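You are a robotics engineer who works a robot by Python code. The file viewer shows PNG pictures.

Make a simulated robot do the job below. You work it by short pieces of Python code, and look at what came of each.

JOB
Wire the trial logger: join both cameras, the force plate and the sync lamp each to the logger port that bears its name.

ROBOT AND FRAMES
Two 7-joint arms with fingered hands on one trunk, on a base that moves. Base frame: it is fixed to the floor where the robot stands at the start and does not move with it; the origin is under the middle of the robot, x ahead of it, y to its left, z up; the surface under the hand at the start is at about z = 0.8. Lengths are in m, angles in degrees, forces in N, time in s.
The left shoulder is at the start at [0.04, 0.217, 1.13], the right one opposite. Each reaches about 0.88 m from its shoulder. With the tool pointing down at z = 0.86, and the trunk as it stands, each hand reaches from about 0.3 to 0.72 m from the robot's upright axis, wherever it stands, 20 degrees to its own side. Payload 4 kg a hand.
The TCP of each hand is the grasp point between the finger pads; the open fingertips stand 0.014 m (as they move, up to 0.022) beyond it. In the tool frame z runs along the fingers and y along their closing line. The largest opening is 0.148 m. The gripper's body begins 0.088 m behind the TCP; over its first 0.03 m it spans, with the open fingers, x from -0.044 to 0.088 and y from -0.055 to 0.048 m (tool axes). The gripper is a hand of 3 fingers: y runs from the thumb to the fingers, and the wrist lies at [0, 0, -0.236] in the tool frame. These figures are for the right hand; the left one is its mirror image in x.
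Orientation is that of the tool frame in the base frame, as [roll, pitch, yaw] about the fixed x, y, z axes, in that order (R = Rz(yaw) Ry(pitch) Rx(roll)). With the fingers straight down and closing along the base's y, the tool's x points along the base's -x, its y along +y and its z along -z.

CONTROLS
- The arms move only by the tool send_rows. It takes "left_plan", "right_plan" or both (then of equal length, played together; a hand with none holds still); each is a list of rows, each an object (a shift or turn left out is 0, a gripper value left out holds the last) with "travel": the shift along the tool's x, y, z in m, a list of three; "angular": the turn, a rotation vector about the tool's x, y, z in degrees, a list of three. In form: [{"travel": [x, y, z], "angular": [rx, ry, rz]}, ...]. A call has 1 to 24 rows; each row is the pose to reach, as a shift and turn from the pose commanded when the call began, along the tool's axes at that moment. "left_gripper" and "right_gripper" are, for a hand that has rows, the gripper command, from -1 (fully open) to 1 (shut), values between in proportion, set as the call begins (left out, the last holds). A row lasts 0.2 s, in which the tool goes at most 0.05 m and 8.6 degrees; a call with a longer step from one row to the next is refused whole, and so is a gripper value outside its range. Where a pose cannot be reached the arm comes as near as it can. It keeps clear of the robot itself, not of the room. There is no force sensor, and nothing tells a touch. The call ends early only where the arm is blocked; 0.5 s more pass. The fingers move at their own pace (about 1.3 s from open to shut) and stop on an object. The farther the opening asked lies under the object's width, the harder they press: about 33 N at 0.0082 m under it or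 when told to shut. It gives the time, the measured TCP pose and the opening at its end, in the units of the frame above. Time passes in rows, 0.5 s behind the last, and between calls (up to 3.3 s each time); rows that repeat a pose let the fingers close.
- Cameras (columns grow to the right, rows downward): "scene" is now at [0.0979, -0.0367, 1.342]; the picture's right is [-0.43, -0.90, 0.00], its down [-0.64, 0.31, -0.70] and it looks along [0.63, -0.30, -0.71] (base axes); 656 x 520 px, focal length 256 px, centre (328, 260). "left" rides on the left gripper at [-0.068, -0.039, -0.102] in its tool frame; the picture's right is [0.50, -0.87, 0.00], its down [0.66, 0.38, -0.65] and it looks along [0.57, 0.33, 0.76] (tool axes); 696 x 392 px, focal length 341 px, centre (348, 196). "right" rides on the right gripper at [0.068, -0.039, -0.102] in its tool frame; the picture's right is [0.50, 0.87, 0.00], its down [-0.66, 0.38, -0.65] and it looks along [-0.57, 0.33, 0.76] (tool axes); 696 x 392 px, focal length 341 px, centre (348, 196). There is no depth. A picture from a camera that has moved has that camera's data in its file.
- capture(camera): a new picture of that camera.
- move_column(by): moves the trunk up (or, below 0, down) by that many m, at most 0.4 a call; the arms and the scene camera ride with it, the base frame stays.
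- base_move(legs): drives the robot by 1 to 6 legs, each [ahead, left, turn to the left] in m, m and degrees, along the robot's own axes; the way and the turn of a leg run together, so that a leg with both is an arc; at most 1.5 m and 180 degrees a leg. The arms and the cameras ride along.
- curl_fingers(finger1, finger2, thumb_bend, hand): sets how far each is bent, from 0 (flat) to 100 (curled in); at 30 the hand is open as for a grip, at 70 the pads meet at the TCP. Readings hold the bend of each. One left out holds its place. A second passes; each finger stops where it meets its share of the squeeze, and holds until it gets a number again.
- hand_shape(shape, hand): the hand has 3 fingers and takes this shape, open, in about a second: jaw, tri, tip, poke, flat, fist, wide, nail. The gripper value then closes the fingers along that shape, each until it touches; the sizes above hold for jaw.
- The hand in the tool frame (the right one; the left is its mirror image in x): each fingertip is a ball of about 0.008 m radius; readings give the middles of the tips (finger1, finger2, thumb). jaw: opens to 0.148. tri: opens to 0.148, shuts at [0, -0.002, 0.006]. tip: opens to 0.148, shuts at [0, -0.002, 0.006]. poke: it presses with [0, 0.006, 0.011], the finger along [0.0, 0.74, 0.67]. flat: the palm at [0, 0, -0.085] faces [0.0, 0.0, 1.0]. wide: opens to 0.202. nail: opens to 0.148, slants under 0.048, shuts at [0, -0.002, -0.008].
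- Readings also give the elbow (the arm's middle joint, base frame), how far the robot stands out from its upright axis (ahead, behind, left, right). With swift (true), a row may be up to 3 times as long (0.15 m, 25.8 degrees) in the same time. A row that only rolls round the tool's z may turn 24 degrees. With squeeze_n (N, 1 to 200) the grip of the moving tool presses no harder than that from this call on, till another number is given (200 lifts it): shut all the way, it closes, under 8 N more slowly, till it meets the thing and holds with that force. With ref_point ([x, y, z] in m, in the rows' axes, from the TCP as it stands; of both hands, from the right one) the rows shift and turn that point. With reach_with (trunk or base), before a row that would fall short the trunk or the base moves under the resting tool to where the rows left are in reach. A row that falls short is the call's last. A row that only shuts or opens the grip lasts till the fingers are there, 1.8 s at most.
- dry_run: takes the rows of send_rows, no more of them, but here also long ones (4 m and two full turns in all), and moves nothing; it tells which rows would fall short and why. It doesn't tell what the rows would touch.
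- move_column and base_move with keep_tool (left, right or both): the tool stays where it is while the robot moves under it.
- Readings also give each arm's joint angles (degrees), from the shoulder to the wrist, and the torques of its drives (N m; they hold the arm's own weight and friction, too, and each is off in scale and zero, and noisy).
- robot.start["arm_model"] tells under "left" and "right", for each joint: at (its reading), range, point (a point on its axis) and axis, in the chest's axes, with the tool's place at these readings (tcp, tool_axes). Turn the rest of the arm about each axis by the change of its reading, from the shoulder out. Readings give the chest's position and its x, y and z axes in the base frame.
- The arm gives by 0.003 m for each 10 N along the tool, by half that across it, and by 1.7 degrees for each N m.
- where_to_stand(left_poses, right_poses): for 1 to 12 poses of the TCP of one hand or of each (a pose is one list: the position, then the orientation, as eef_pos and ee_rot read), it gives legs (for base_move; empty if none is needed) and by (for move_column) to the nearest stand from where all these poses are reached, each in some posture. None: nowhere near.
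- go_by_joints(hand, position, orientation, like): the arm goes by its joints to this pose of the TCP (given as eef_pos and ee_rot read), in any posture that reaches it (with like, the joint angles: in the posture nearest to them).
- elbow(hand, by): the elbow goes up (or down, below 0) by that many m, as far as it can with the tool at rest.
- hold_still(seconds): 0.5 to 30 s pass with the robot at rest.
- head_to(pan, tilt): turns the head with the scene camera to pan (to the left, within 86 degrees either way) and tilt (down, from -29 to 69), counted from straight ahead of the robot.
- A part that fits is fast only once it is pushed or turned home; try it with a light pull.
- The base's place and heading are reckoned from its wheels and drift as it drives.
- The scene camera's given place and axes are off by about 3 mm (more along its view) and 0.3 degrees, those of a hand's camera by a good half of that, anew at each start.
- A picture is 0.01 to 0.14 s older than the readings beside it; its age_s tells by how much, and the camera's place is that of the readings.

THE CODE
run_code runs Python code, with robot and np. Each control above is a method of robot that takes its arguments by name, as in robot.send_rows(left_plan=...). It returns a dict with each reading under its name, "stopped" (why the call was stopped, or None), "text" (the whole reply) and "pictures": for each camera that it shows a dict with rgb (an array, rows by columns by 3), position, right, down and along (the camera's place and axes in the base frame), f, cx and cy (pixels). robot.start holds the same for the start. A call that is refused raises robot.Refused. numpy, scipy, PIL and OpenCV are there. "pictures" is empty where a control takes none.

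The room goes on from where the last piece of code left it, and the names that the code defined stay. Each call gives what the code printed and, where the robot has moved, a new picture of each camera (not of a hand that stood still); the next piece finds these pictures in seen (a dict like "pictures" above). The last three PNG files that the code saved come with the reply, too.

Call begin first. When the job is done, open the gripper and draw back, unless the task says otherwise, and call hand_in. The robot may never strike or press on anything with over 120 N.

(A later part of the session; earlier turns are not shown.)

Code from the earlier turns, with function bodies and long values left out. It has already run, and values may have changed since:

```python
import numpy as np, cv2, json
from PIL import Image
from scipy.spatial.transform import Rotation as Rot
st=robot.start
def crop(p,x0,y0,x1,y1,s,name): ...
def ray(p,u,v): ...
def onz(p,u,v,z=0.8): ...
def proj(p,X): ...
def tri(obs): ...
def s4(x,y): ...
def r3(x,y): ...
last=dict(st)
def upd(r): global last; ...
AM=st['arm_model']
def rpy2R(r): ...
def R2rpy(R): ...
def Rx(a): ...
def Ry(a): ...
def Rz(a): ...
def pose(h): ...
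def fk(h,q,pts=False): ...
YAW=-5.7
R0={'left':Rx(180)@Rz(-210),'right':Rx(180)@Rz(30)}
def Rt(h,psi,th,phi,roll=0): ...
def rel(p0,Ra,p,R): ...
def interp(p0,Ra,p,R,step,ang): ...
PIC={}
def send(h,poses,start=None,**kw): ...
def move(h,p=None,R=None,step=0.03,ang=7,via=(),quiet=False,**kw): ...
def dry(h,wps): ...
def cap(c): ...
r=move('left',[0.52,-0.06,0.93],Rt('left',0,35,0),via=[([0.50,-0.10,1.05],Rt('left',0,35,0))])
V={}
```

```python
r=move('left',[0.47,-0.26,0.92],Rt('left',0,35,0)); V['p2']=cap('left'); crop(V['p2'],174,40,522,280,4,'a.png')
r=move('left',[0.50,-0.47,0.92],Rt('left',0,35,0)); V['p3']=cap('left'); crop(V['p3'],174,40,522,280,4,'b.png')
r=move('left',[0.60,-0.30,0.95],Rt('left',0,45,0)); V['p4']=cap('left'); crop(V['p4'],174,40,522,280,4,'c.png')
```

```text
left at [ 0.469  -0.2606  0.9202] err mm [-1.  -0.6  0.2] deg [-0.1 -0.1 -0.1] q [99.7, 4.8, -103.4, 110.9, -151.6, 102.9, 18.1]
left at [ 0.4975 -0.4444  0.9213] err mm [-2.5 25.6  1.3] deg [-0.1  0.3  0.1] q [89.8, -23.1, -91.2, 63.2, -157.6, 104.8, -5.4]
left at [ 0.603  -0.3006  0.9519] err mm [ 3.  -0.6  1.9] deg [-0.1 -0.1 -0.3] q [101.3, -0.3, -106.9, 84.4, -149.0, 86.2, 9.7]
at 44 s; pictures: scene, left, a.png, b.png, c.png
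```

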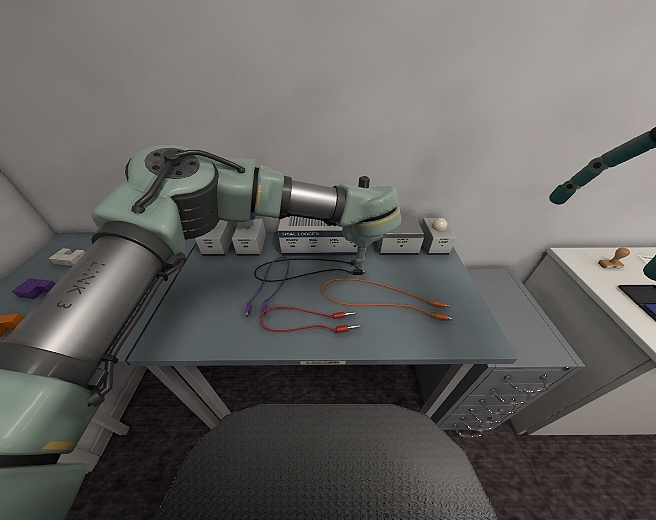

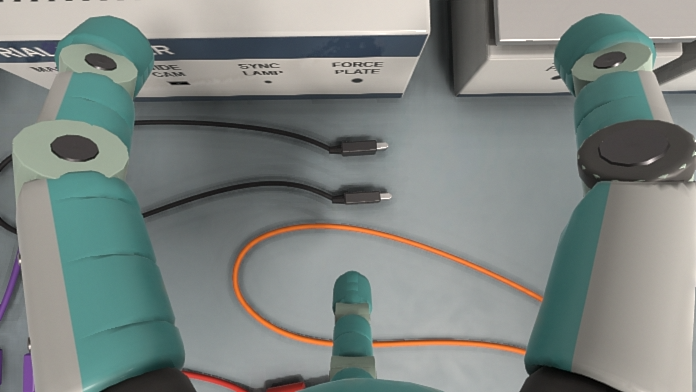

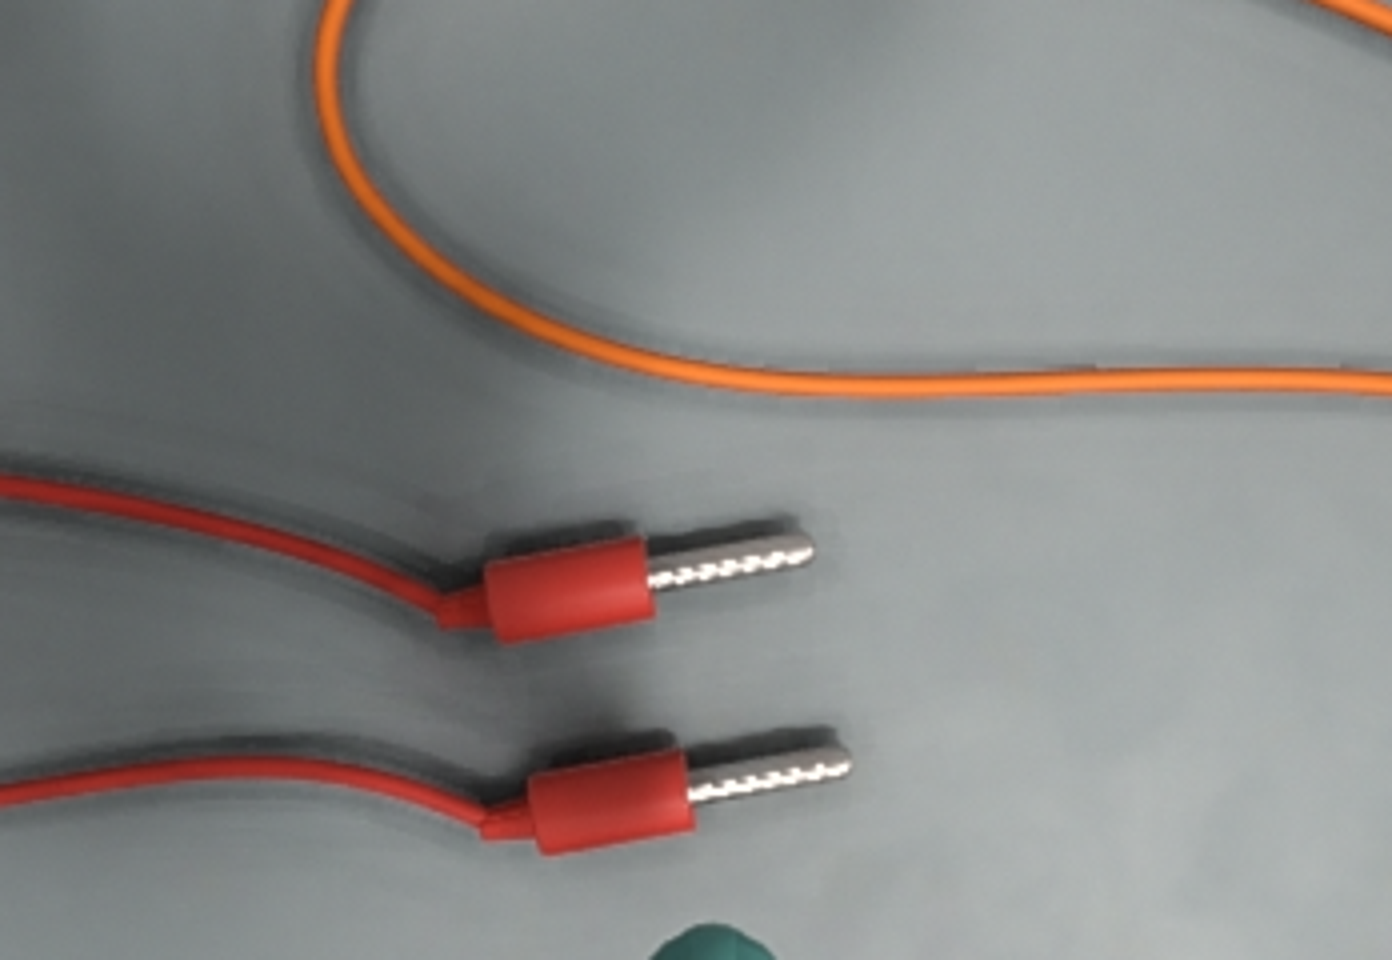

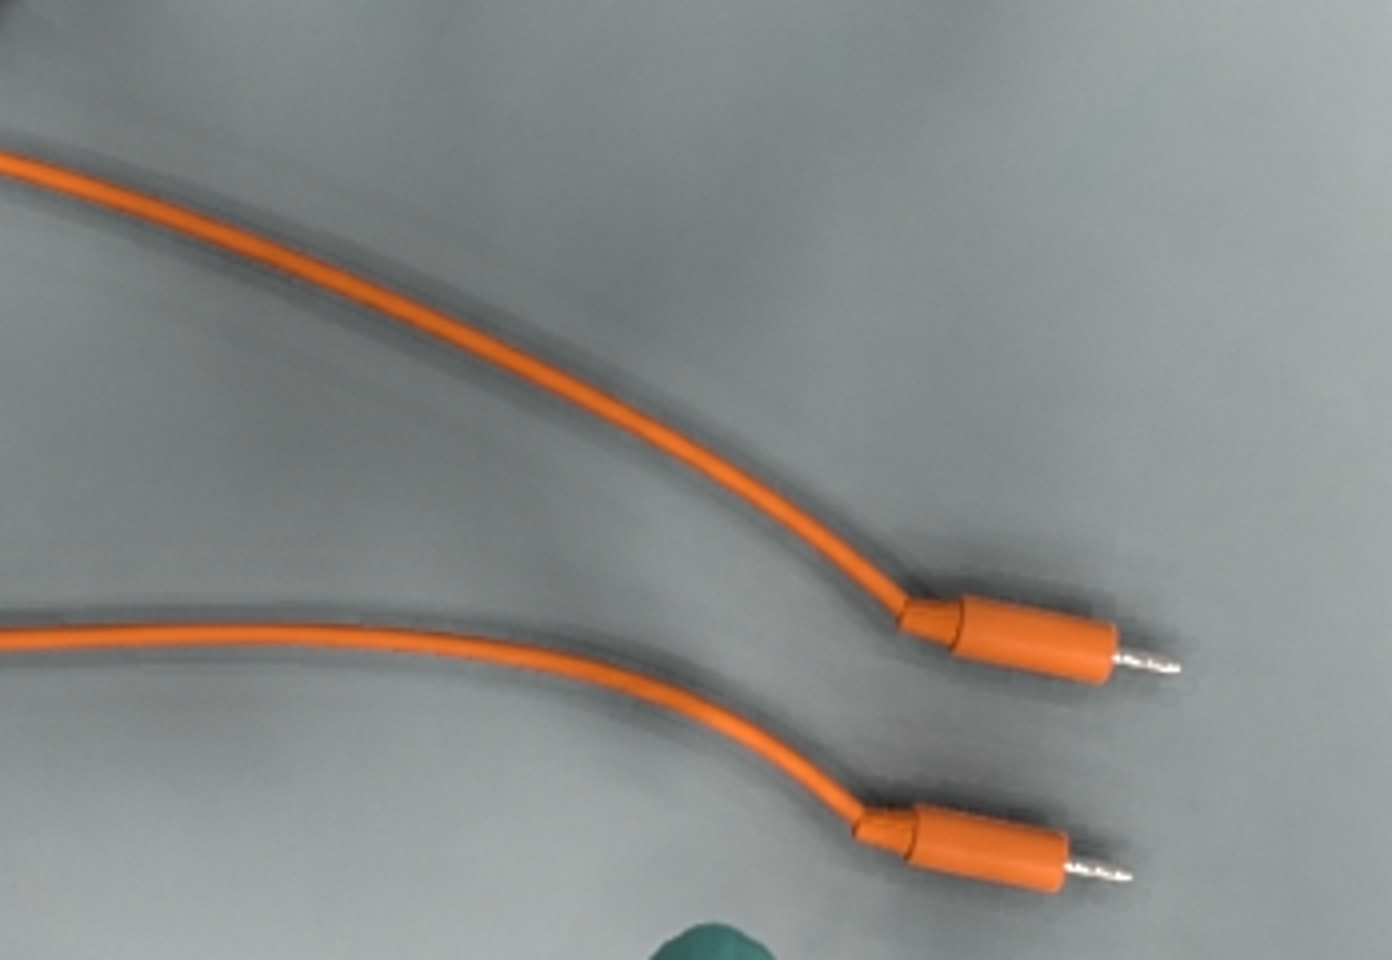

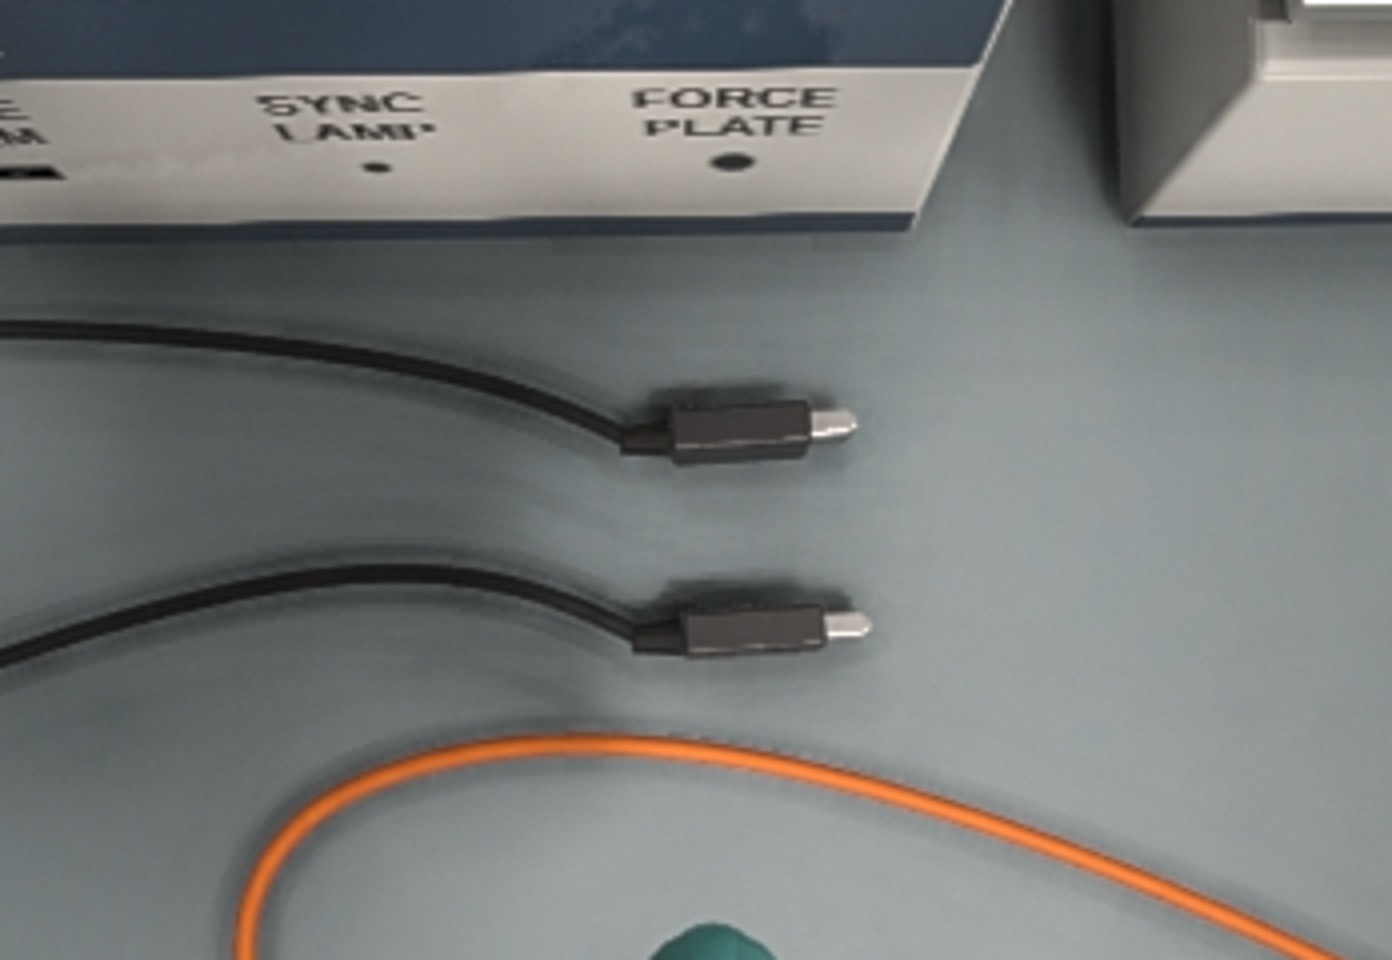

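```python
r=move('left',[0.42,-0.17,1.12],Rt('left',0,0,0))
upd(robot.head_to(pan=3,tilt=28))
ims=[]
for b in [0,15,45,55,62,66,70,75,80,90,100]:
    r=upd(robot.curl_fingers(finger1=b,finger2=20,thumb_bend=20,hand='left'))
    t=np.array(r['left_fingertips'][0]);print(b,r['left_bend'],t,'rad',round(float(t[:2]@[-.866,.5]),4))
    if b in(55,66,80,100):
        ims.append((cap('left'),cap('scene')))
A=np.hstack([np.asarray(s['rgb'])[130:330,230:430] for l,s in ims]);Image.fromarray(A).resize((1600,400),Image.BICUBIC).save('a.png')
B=np.vstack([np.hstack([np.asarray(ims[i+j][0]['rgb']) for j in(0,1)]) for i in(0,2)]);Image.fromarray(B).save('b.png')
for b in [0,45,55,62,66,70,75,80,90,100]:
    r=upd(robot.curl_fingers(finger1=20,finger2=20,thumb_bend=b,hand='left'))
    t=np.array(r['left_fingertips'][2]);print(b,r['left_bend'],t)
```

```text
left at [ 0.4177 -0.168   1.1176] err mm [-2.3  2.  -2.4] deg [0.2 0.1 0.1] q [122.2, 16.9, -93.3, 91.4, -98.6, 117.4, -24.4]
0 [0.0, 20.0, 10.0] [-0.0971  0.0556 -0.0144] rad 0.1119
15 [15.0, 20.0, 9.0] [-0.0856  0.0498 -0.0031] rad 0.099
45 [42.0, 20.0, 22.0] [-0.0519  0.0295  0.0069] rad 0.0597
55 [55.0, 20.0, 31.0] [-0.0312  0.0179  0.0058] rad 0.036
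62 [62.0, 20.0, 32.0] [-0.0188  0.0122  0.0067] rad 0.0224
66 [66.0, 20.0, 32.0] [-0.0131  0.0081  0.0062] rad 0.0154
70 [70.0, 20.0, 30.0] [-0.0076  0.0042  0.0058] rad 0.0087
75 [75.0, 20.0, 29.0] [ 0.0008  0.0001 -0.0012] rad -0.0006
80 [80.0, 20.0, 30.0] [ 0.0065 -0.0037 -0.0077] rad -0.0075
90 [90.0, 20.0, 31.0] [ 0.0152 -0.0094 -0.026 ] rad -0.0179
100 [100.0, 20.0, 27.0] [ 0.0186 -0.0096 -0.0451] rad -0.0209
0 [60.0, 20.0, 0.0] [ 0.0004 -0.1138 -0.0161]
45 [24.0, 20.0, 33.0] [ 0.0007 -0.0662  0.0089]
55 [21.0, 20.0, 55.0] [ 0.0003 -0.0323  0.0041]
62 [21.0, 20.0, 62.0] [ 0.     -0.0209  0.0049]
66 [21.0, 20.0, 66.0] [ 0.0001 -0.0149  0.0054]
70 [21.0, 20.0, 70.0] [ 0.0001 -0.0075  0.0062]
75 [21.0, 20.0, 76.0] [ 0.0007  0.0001 -0.0001]
80 [21.0, 20.0, 80.0] [-0.0002  0.0088 -0.0064]
90 [21.0, 20.0, 89.0] [-0.0006  0.0211 -0.0213]
100 [21.0, 20.0, 99.0] [ 0.0005  0.0287 -0.0337]
at 70 s; pictures: scene, left, a.png, b.png
```

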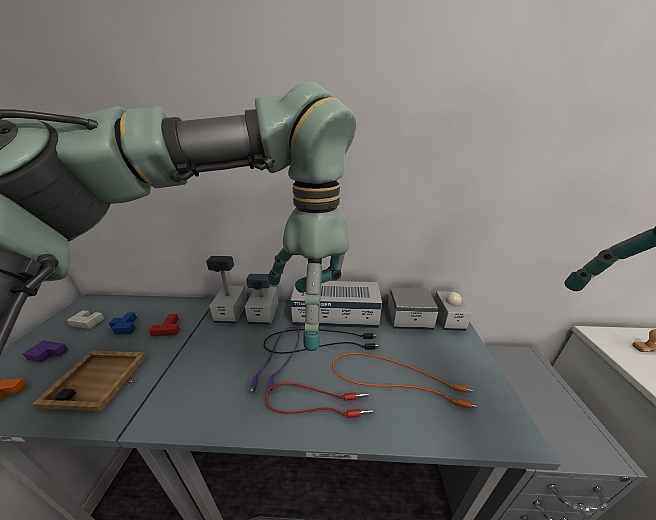

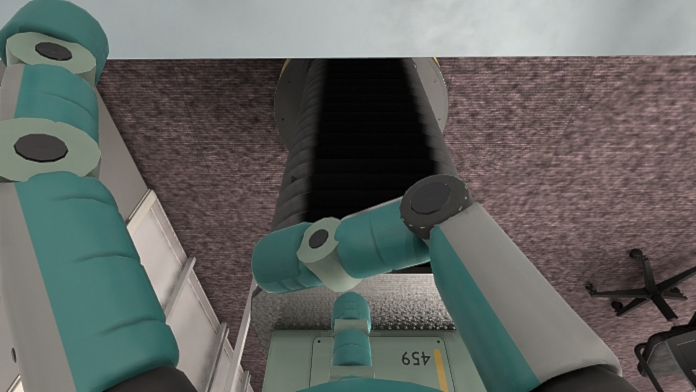

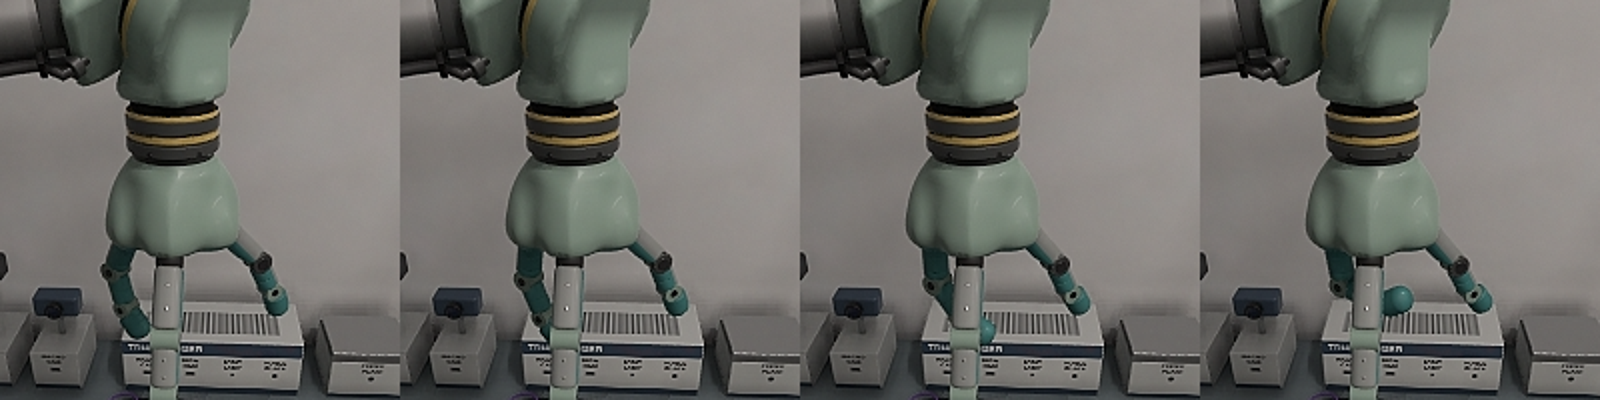

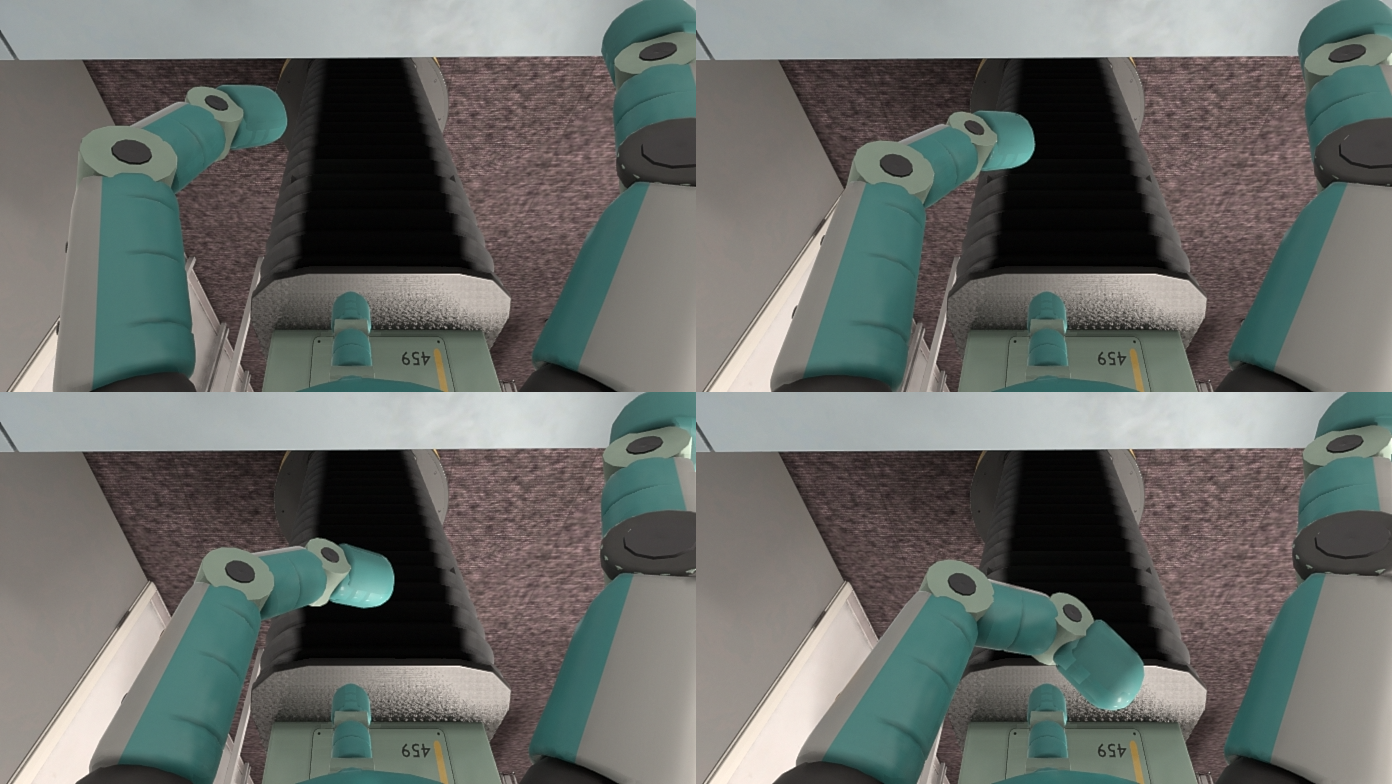

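```python
upd(robot.hand_shape(shape='jaw',hand='left'))
def camtool(h,p):
    q,Q=pose(h)
    return dict(position=Q.T@(np.array(p['position'])-q),right=Q.T@p['right'],down=Q.T@p['down'],along=Q.T@p['along'],f=p['f'],cx=p['cx'],cy=p['cy'])
CT={'left':camtool('left',cap('left')),'right':camtool('right',cap('right'))}
print(CT)
obs={'30':((77,147),(101,61),(0.0823,0.006)),'55':((131,152),(216,103),(0.036,0.0058)),'66':((199,165),(277,127),(0.0154,0.0062)),'80':((240,179),(329,162),(-0.0075,-0.0077)),'100':((259,189),(375,220),(-0.0209,-0.0451)),'nail':((184,163),(286,142),(0.005,-0.0084))}
er=np.array([-.866,.5,0]);en=np.array([-.5,-.866,0])
def pl(uv,off):
    o,d=ray(CT['left'],*uv);X=o+d*(off-o@en)/(d@en);return np.array([X@er,X[2]])
for off in [0.008,0.01,0.012]:
    print(off)
    for k,(a,b,t) in obs.items():
        A,B=pl(a,off),pl(b,off*0.92);print(' ',k,A,B,t,round(np.linalg.norm(A-B),4),round(np.linalg.norm(B-t),4))
dry('left',[([0.55,-0.17,0.90],Rt('left',0,20,120))])
dry('left',[([0.55,-0.17,0.90],Rt('left',0,20,-90)),([0.55,-0.17,0.90],Rt('left',0,20,-170))])
dry('left',[([0.55,-0.17,0.90],Rt('left',0,20,90)),([0.55,-0.17,0.90],Rt('left',0,20,175))])
```

```text
{'left': {'position': array([-0.067 , -0.0377, -0.1024]), 'right': array([ 0.499 , -0.8666, -0.0015]), 'down': array([ 0.6555,  0.3785, -0.6534]), 'along': array([0.5669, 0.325 , 0.7569]), 'f': 341.2, 'cx': 348.0, 'cy': 196.0}, 'right': {'position': array([ 0.0672, -0.0407, -0.101 ]), 'right': array([0.4996, 0.8663, 0.0017]), 'down': array([-0.6553,  0.3792, -0.6534]), 'along': array([-0.5666,  0.3253,  0.757 ]), 'f': 341.2, 'cx': 348.0, 'cy': 196.0}}
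0.008
  30 [ 0.0668 -0.0453] [ 0.0785 -0.0129] (0.0823, 0.006) 0.0345 0.0193
  55 [ 0.0588 -0.0411] [ 0.0502 -0.0075] (0.036, 0.0058) 0.0346 0.0195
  66 [ 0.0459 -0.0368] [ 0.0312 -0.0049] (0.0154, 0.0062) 0.035 0.0194
  80 [ 0.0361 -0.0359] [ 0.0121 -0.0107] (-0.0075, -0.0077) 0.0348 0.0198
  100 [ 0.031  -0.0367] [-0.0045 -0.0292] (-0.0209, -0.0451) 0.0363 0.0228
  nail [ 0.0488 -0.0381] [ 0.0273 -0.0107] (0.005, -0.0084) 0.0348 0.0224
0.01
  30 [ 0.0658 -0.0473] [ 0.0773 -0.0157] (0.0823, 0.006) 0.0336 0.0223
  55 [ 0.0582 -0.0432] [ 0.0499 -0.0105] (0.036, 0.0058) 0.0337 0.0214
  66 [ 0.0456 -0.039 ] [ 0.0315 -0.008 ] (0.0154, 0.0062) 0.0341 0.0214
  80 [ 0.0362 -0.0382] [ 0.0129 -0.0136] (-0.0075, -0.0077) 0.0339 0.0213
  100 [ 0.0313 -0.0389] [-0.0031 -0.0315] (-0.0209, -0.0451) 0.0352 0.0224
  nail [ 0.0485 -0.0403] [ 0.0276 -0.0136] (0.005, -0.0084) 0.0339 0.0232
0.012
  30 [ 0.0649 -0.0493] [ 0.0761 -0.0185] (0.0823, 0.006) 0.0327 0.0253
  55 [ 0.0575 -0.0453] [ 0.0495 -0.0135] (0.036, 0.0058) 0.0328 0.0235
  66 [ 0.0454 -0.0413] [ 0.0317 -0.011 ] (0.0154, 0.0062) 0.0332 0.0237
  80 [ 0.0363 -0.0405] [ 0.0138 -0.0165] (-0.0075, -0.0077) 0.0329 0.023
  100 [ 0.0316 -0.0412] [-0.0017 -0.0338] (-0.0209, -0.0451) 0.0341 0.0222
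  nail [ 0.0482 -0.0425] [ 0.028  -0.0165] (0.005, -0.0084) 0.0329 0.0244
every row is in reach
left fingertips at the last pose, as now bent (base frame): [[0.475, -0.165, 0.866], [0.583, -0.247, 0.909], [0.597, -0.106, 0.908]]
every row is in reach
left fingertips at the last pose, as now bent (base frame): [[0.518, -0.247, 0.886], [0.629, -0.166, 0.922], [0.509, -0.106, 0.876]]
every row is in reach
left fingertips at the last pose, as now bent (base frame): [[0.501, -0.235, 0.879], [0.627, -0.187, 0.923], [0.527, -0.096, 0.882]]
at 71 s; pictures: scene, left
```

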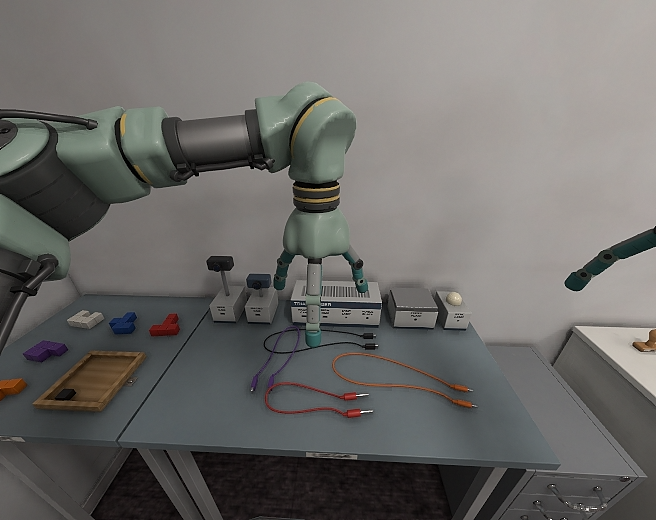

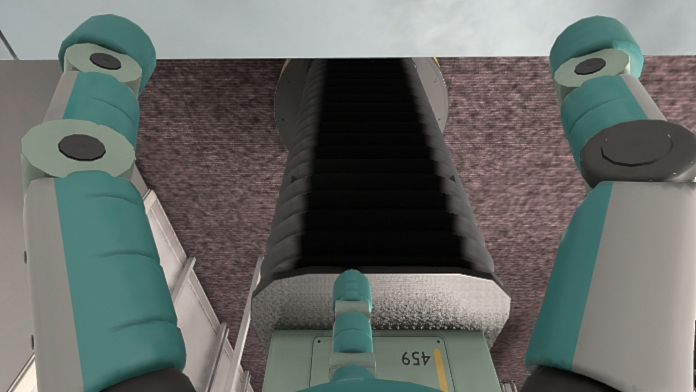

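```python
upd(robot.curl_fingers(finger1=42,finger2=52,thumb_bend=42,hand='left'))
upd(robot.head_to(pan=0,tilt=42))
r=move('left',[0.55,-0.15,0.98],Rt('left',0,25,175),via=[([0.48,-0.16,1.05],Rt('left',0,10,90))])
r=move('left',[0.62,-0.15,0.875],Rt('left',0,25,178))
def cropr(p,x0,y0,x1,y1,s,name):
    Image.fromarray(np.asarray(p['rgb'])[y0:y1,x0:x1].astype(np.uint8)).resize((int((x1-x0)*s),int((y1-y0)*s)),Image.BICUBIC).rotate(180).save(name)
V['f1']=cap('left');cropr(V['f1'],174,40,522,280,4,'a.png')
```

```text
left at [ 0.5489 -0.1522  0.9799] err mm [-1.1 -2.2 -0.1] deg [-0.4 -0.1  0.1] q [93.1, 22.4, -81.3, 101.2, -148.0, 114.4, 153.8]
left at [ 0.621  -0.1489  0.8753] err mm [1.  1.1 0.3] deg [ 0.1  0.2 -0.4] q [81.0, 19.3, -81.4, 83.8, -152.2, 99.9, 150.5]
at 82 s; pictures: scene, left, a.png
```

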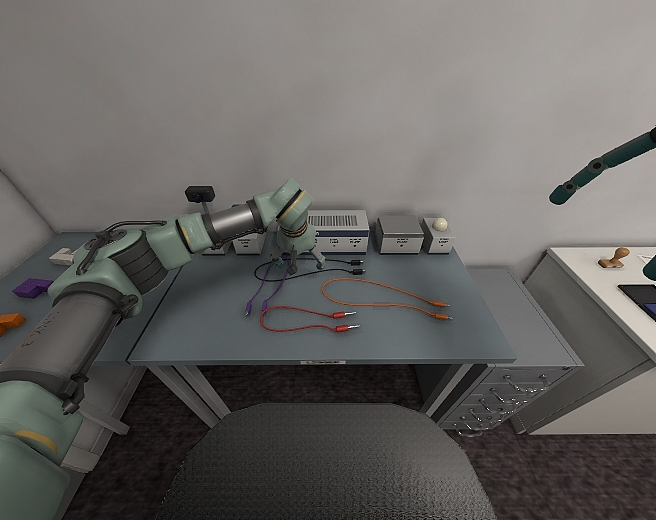

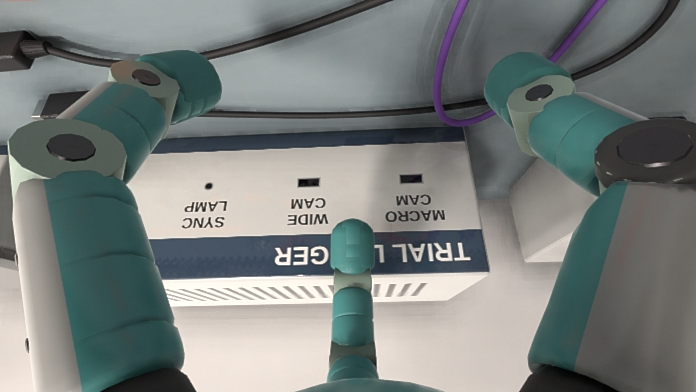

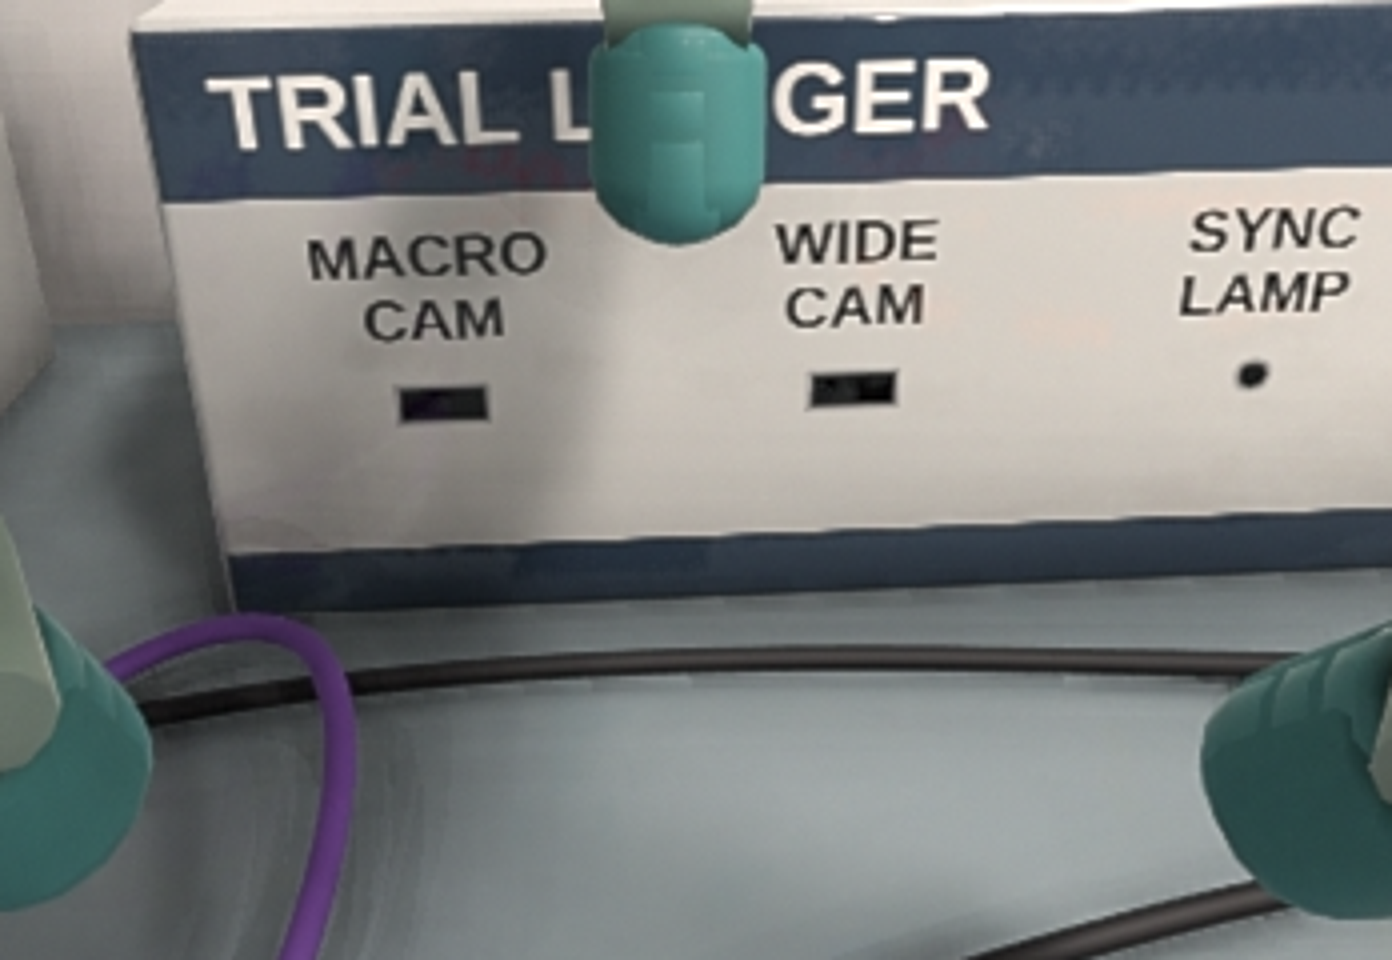

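```python
r=move('left',[0.63,0.02,0.875],Rt('left',0,25,178),via=[([0.60,-0.12,0.885],Rt('left',0,25,178)),([0.60,0.0,0.885],Rt('left',0,25,178))])
V['f2']=cap('left')
r=move('left',[0.64,0.12,0.875],Rt('left',0,25,178))
V['f3']=cap('left')
def zoom(p,c,w,h,s,rot=False,gam=1):
    u,v=[int(round(float(x))) for x in c]
    a=np.asarray(p['rgb']).astype(np.uint8);a=np.pad(a,((h,h),(w,w),(0,0)))[v:v+2*h,u:u+2*w]
    if gam!=1:a=(255*(a/255.)**gam).astype(np.uint8)
    im=Image.fromarray(a).resize((2*w*s,2*h*s),Image.BICUBIC)
    return np.asarray(im.rotate(180) if rot else im)
Image.fromarray(np.vstack([np.hstack([zoom(V['f1'],(411,179),25,15,14,True,.5),zoom(V['f1'],(308,182),25,15,14,True,.5)])])).save('a.png')
Image.fromarray(np.vstack([np.asarray(V[k]['rgb'])[::-1,::-1] for k in('f2','f3')])).resize((1044,1176),Image.BICUBIC).save('b.png')
r=move('left',[0.47,-0.03,0.865],Rt('left',0,25,178),via=[([0.55,0.05,0.90],Rt('left',0,25,178))])
V['f4']=cap('left');cropr(V['f4'],174,40,522,280,4,'c.png')
```

```text
left at [0.6296 0.0182 0.8751] err mm [-0.4 -1.8  0.1] deg [0.1 0.1 0.5] q [78.2, 40.4, -77.2, 91.4, -146.8, 94.7, 140.3]
left at [0.6398 0.1228 0.8743] err mm [-0.2  2.8 -0.7] deg [-0.3  0.2  0.1] q [75.9, 50.2, -73.4, 86.5, -139.4, 88.5, 127.9]
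left at [ 0.4675 -0.033   0.865 ] err mm [-2.5 -3.   0. ] deg [ 0.2 -0.4 -0.3] q [76.5, 43.6, -82.9, 128.6, -160.6, 111.2, 164.0]
at 88 s; pictures: scene, left, a.png, b.png, c.png
```

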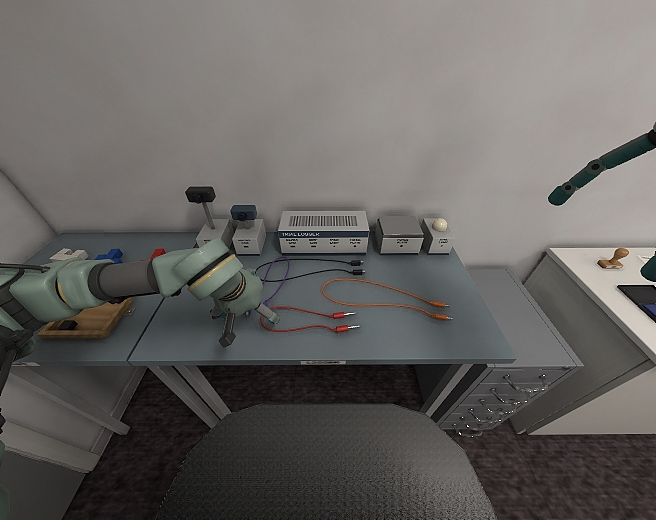

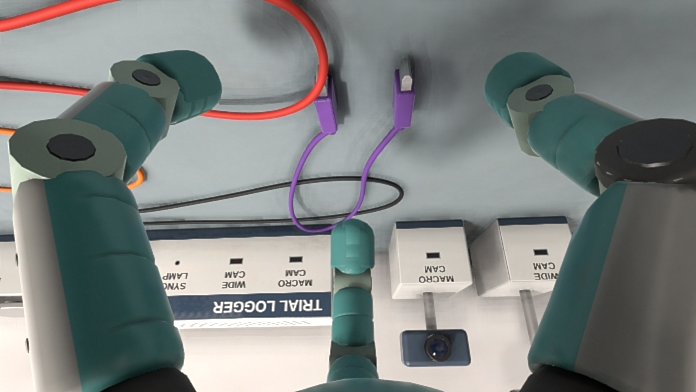

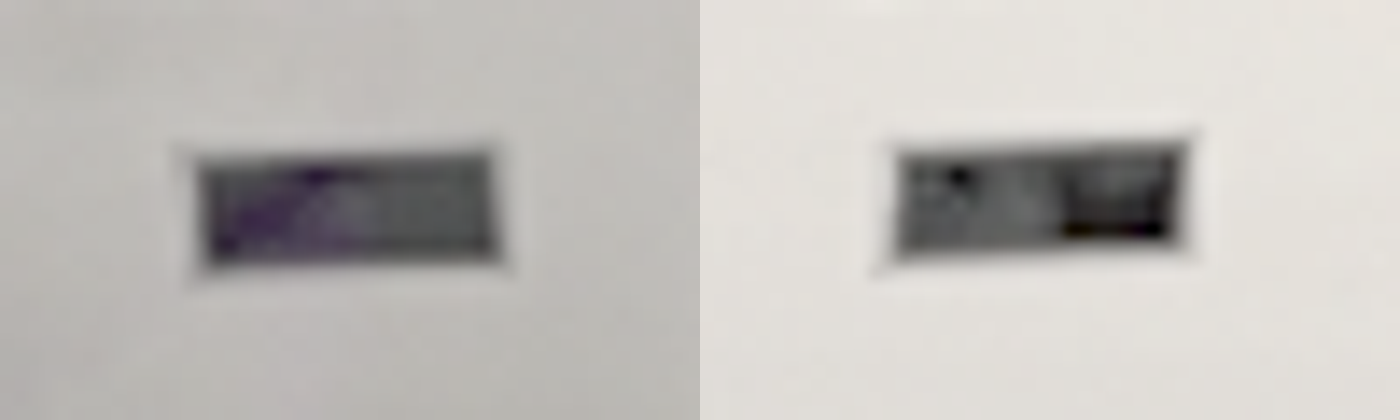

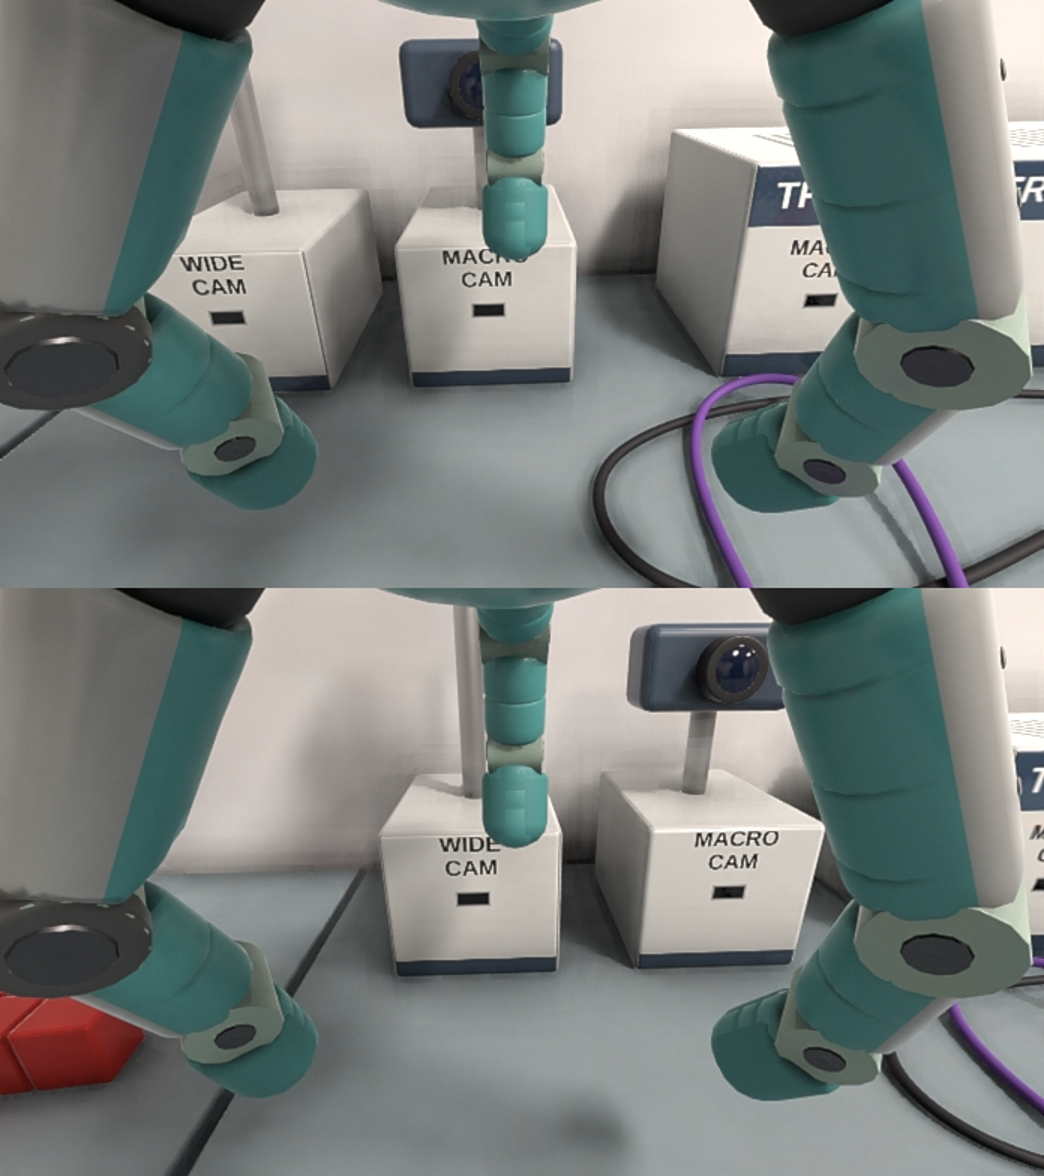

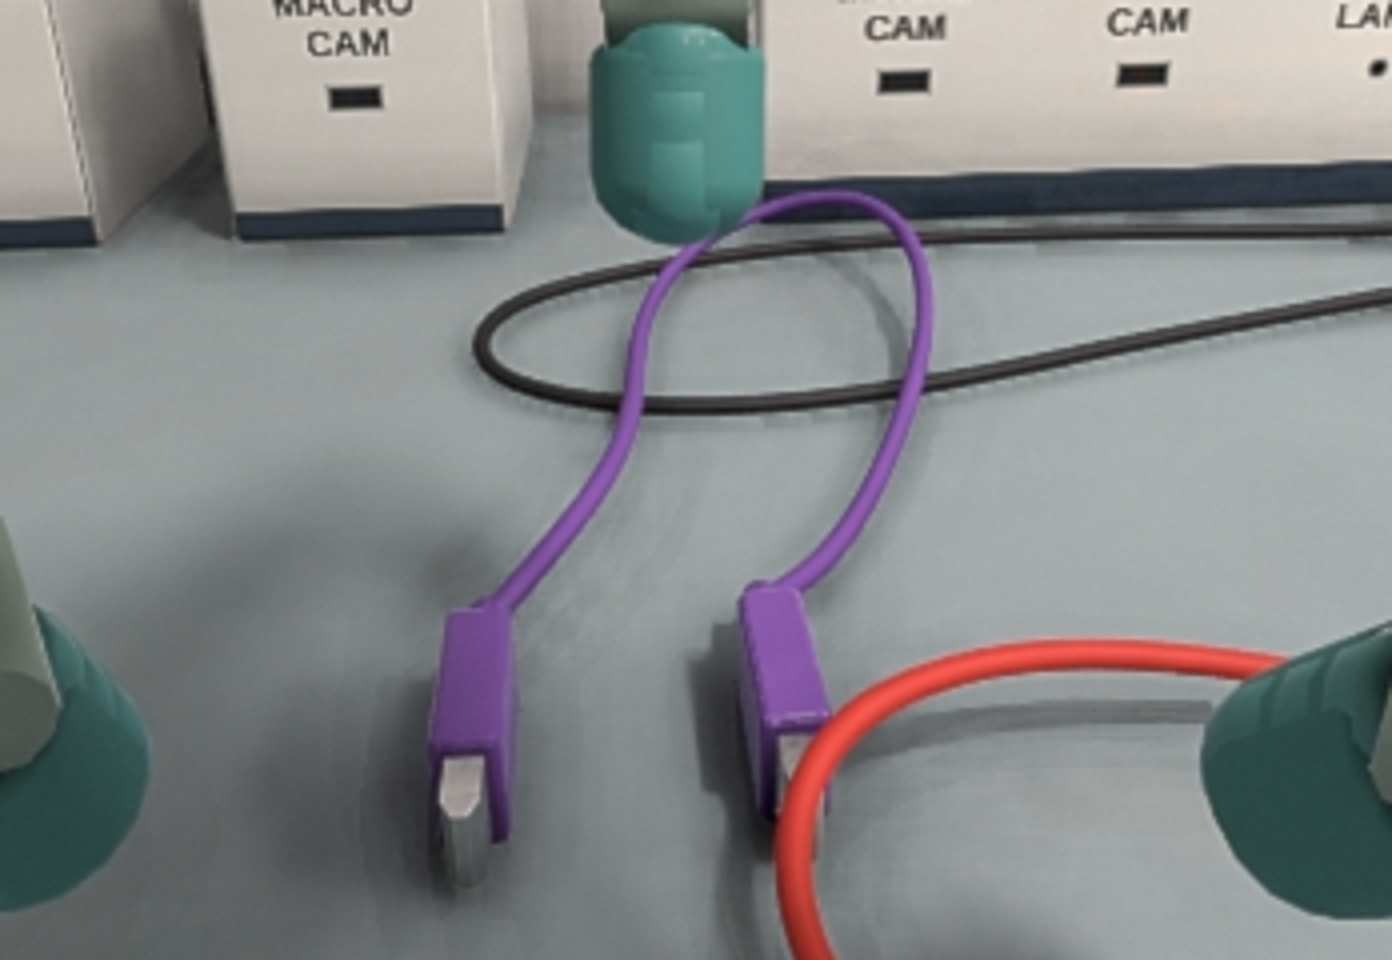

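```python
r=move('left',[0.56,-0.22,0.90],Rt('left',0,22,178),via=[([0.50,-0.05,0.92],Rt('left',0,25,178))]);V['f5']=cap('left')
r=move('left',[0.60,-0.29,0.875],Rt('left',0,25,178));V['f6']=cap('left')
r=move('left',[0.585,-0.38,0.885],Rt('left',-20,25,178));V['f7']=cap('left')
r=move('left',[0.58,-0.47,0.885],Rt('left',-30,25,178));V['f8']=cap('left')
Image.fromarray(np.vstack([np.hstack([np.asarray(V[k]['rgb'])[::-1,::-1] for k in ks]) for ks in(('f5','f6'),('f7','f8'))])).save('a.png')
```

```text
left at [ 0.5618 -0.2185  0.8981] err mm [ 1.8  1.5 -1.9] deg [-0.2 -0.1  0.2] q [83.1, 11.3, -80.9, 87.9, -154.8, 111.4, 155.7]
left at [ 0.6008 -0.2907  0.8746] err mm [ 0.8 -0.7 -0.4] deg [ 0.3  0.1 -0.2] q [82.4, -1.7, -83.0, 66.7, -154.4, 101.4, 154.3]
left at [ 0.5845 -0.3786  0.8854] err mm [-0.5  1.4  0.4] deg [-0.2 -0.   0.2] q [84.6, -10.7, -83.5, 55.8, -143.5, 90.1, 139.2]
left at [ 0.5789 -0.4371  0.8867] err mm [-1.1 32.9  1.7] deg [-0.   0.   3.4] q [87.3, -22.5, -88.1, 35.8, -130.7, 80.8, 129.0]
at 96 s; pictures: scene, left, a.png
```

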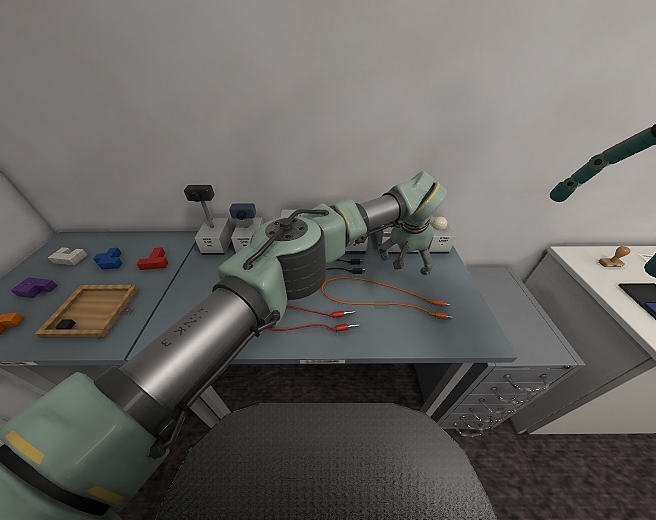

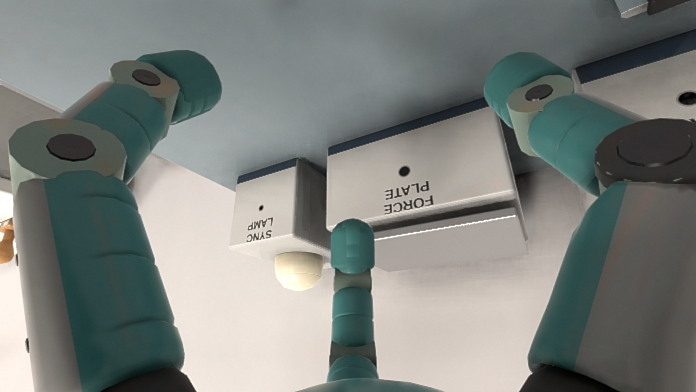

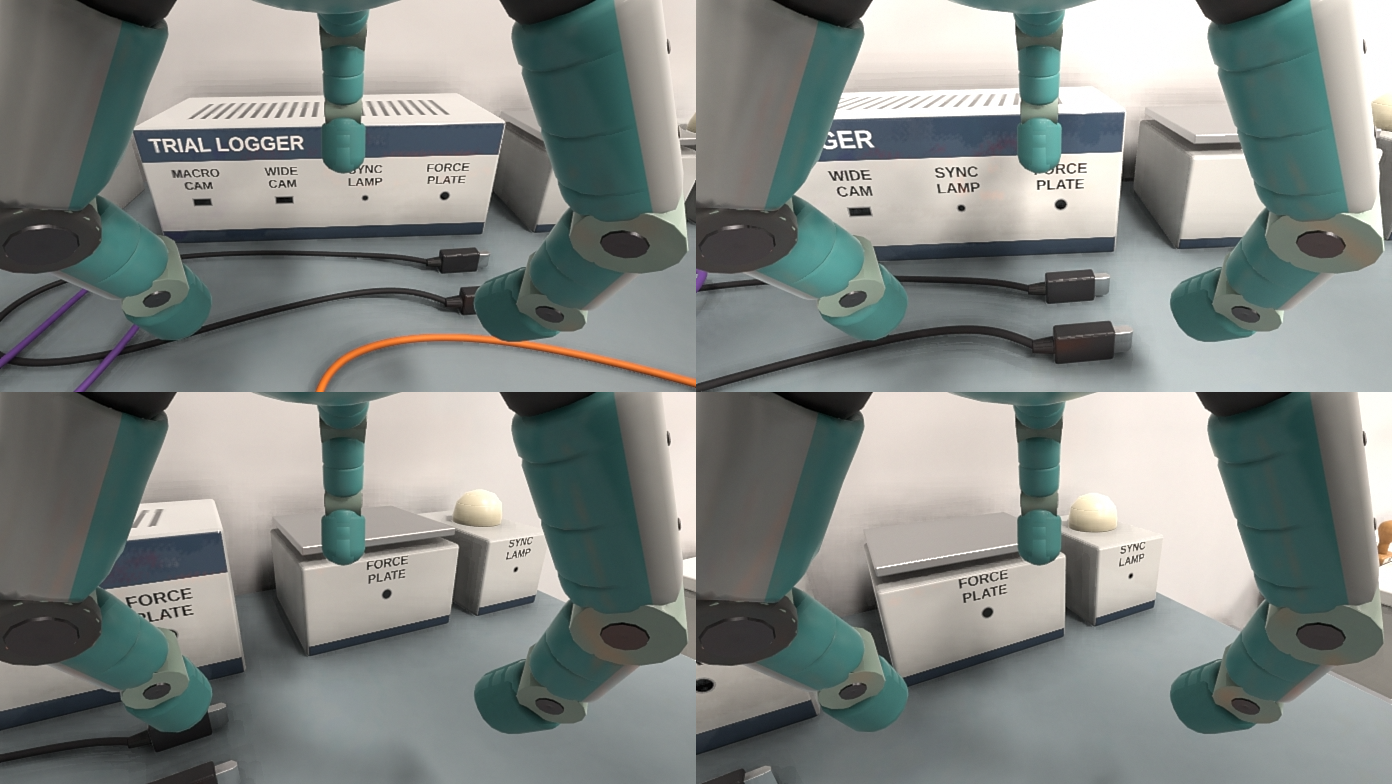

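```python
r=move('left',[0.52,-0.15,0.98],Rt('left',0,25,178),via=[([0.55,-0.40,0.95],Rt('left',-20,25,178))])
V['f9']=cap('left')
def gray(p): return np.asarray(p['rgb']).astype(float).mean(2)
from scipy import ndimage as ndi
def blob(p,uv,w=16,h=9):
    g=gray(p);u,v=int(round(uv[0])),int(round(uv[1]))
    if u-w<0 or v-h<0 or u+w>=g.shape[1] or v+h>=g.shape[0]: return None
    a=g[v-h:v+h+1,u-w:u+w+1];bg=np.percentile(a,70)
    m=a<bg*0.55;lab,n=ndi.label(m)
    if n==0:return None
    cs=ndi.center_of_mass(m,lab,range(1,n+1));k=int(np.argmin([np.hypot(c[0]-h,c[1]-w) for c in cs]))
    mm=ndi.binary_dilation(lab==k+1,iterations=2)
    if (lab==k+1)[[0,-1]].any() or (lab==k+1)[:,[0,-1]].any(): return None
    wt=np.clip((bg*0.9-a)/(bg*0.5),0,1)*mm
    c=ndi.center_of_mass(wt);return np.array([u-w+c[1]+.5,v-h+c[0]+.5])
def fl(u,v): return (696-u,392-v)
seeds={'f1':{'L1':(411,179),'L2':(308,182),'L3':(208,186)},
'f2':{'WC':fl(228/1.5,318/1.5),'MC':fl(488/1.5,310/1.5)},
'f3':{'WC':fl(473/1.5,(898-588)/1.5),'MC':fl(730/1.5,(892-588)/1.5)},
'f4':{'WC':(540,252),'MC':(433,255),'L1':(296,259),'L2':(236,261),'L3':(177,263)},
'f5':{'L1':fl(202,202),'L2':fl(284,200),'L3':fl(365,198),'L4':fl(444,196)},
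'f6':{'L2':fl(164,212),'L3':fl(265,208),'L4':fl(364,204)},
'f7':{'FP':fl(386,202),'SL':fl(516,177)},
'f8':{'FP':(403,171),'SL':(261,208)},
'p4':{'L3':(268,82),'L4':(357,80)}}
OB=[]
for k,d in seeds.items():
    for n,uv in d.items():
        c=blob(V[k],uv,h=9 if k!='p4' else 5)
        if c is None: print('miss',k,n)
        else: OB.append((k,n,c))
PORT={}
for n in['WC','MC','L1','L2','L3','L4','FP','SL']:
    o=[(V[k],*c) for k,m,c in OB if m==n];X,res=tri(o);PORT[n]=X;print(n,X,[k for k,m,c in OB if m==n],np.array(res).tolist())
```

```text
left at [ 0.5203 -0.1516  0.9787] err mm [ 0.3 -1.6 -1.3] deg [-0.1  0.2 -0.2] q [101.9, 23.5, -91.8, 106.9, -136.5, 104.6, 168.7]
WC [0.7231 0.1334 0.8396] ['f2', 'f3', 'f4'] [[0.3, -0.4], [0.1, 0.1], [-0.2, 0.1]]
MC [0.7138 0.0237 0.8393] ['f2', 'f3', 'f4'] [[0.7, -0.5], [-0.1, 0.4], [-0.3, 0.1]]
L1 [ 0.699 -0.119  0.84 ] ['f1', 'f4', 'f5'] [[0.5, -1.3], [0.1, 0.5], [-0.5, 0.4]]
L2 [ 0.6936 -0.1827  0.8397] ['f1', 'f4', 'f5', 'f6'] [[0.8, -1.6], [-0.1, 0.3], [-0.8, 0.2], [0.4, 0.8]]
L3 [ 0.6907 -0.248   0.8383] ['f1', 'f4', 'f5', 'f6', 'p4'] [[1.2, -1.3], [0.1, -0.3], [-2.1, 0.5], [-2.6, 1.0], [-3.7, 0.5]]
L4 [ 0.6867 -0.3127  0.8367] ['f5', 'f6', 'p4'] [[-1.4, -0.3], [-2.2, -0.2], [-3.5, -0.8]]
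FP [ 0.6736 -0.4568  0.8381] ['f7', 'f8'] [[0.1, 0.6], [-0.2, -0.6]]
SL [ 0.662  -0.583   0.8381] ['f7', 'f8'] [[0.1, 0.3], [-0.1, -0.3]]
at 99 s; pictures: scene, left
```

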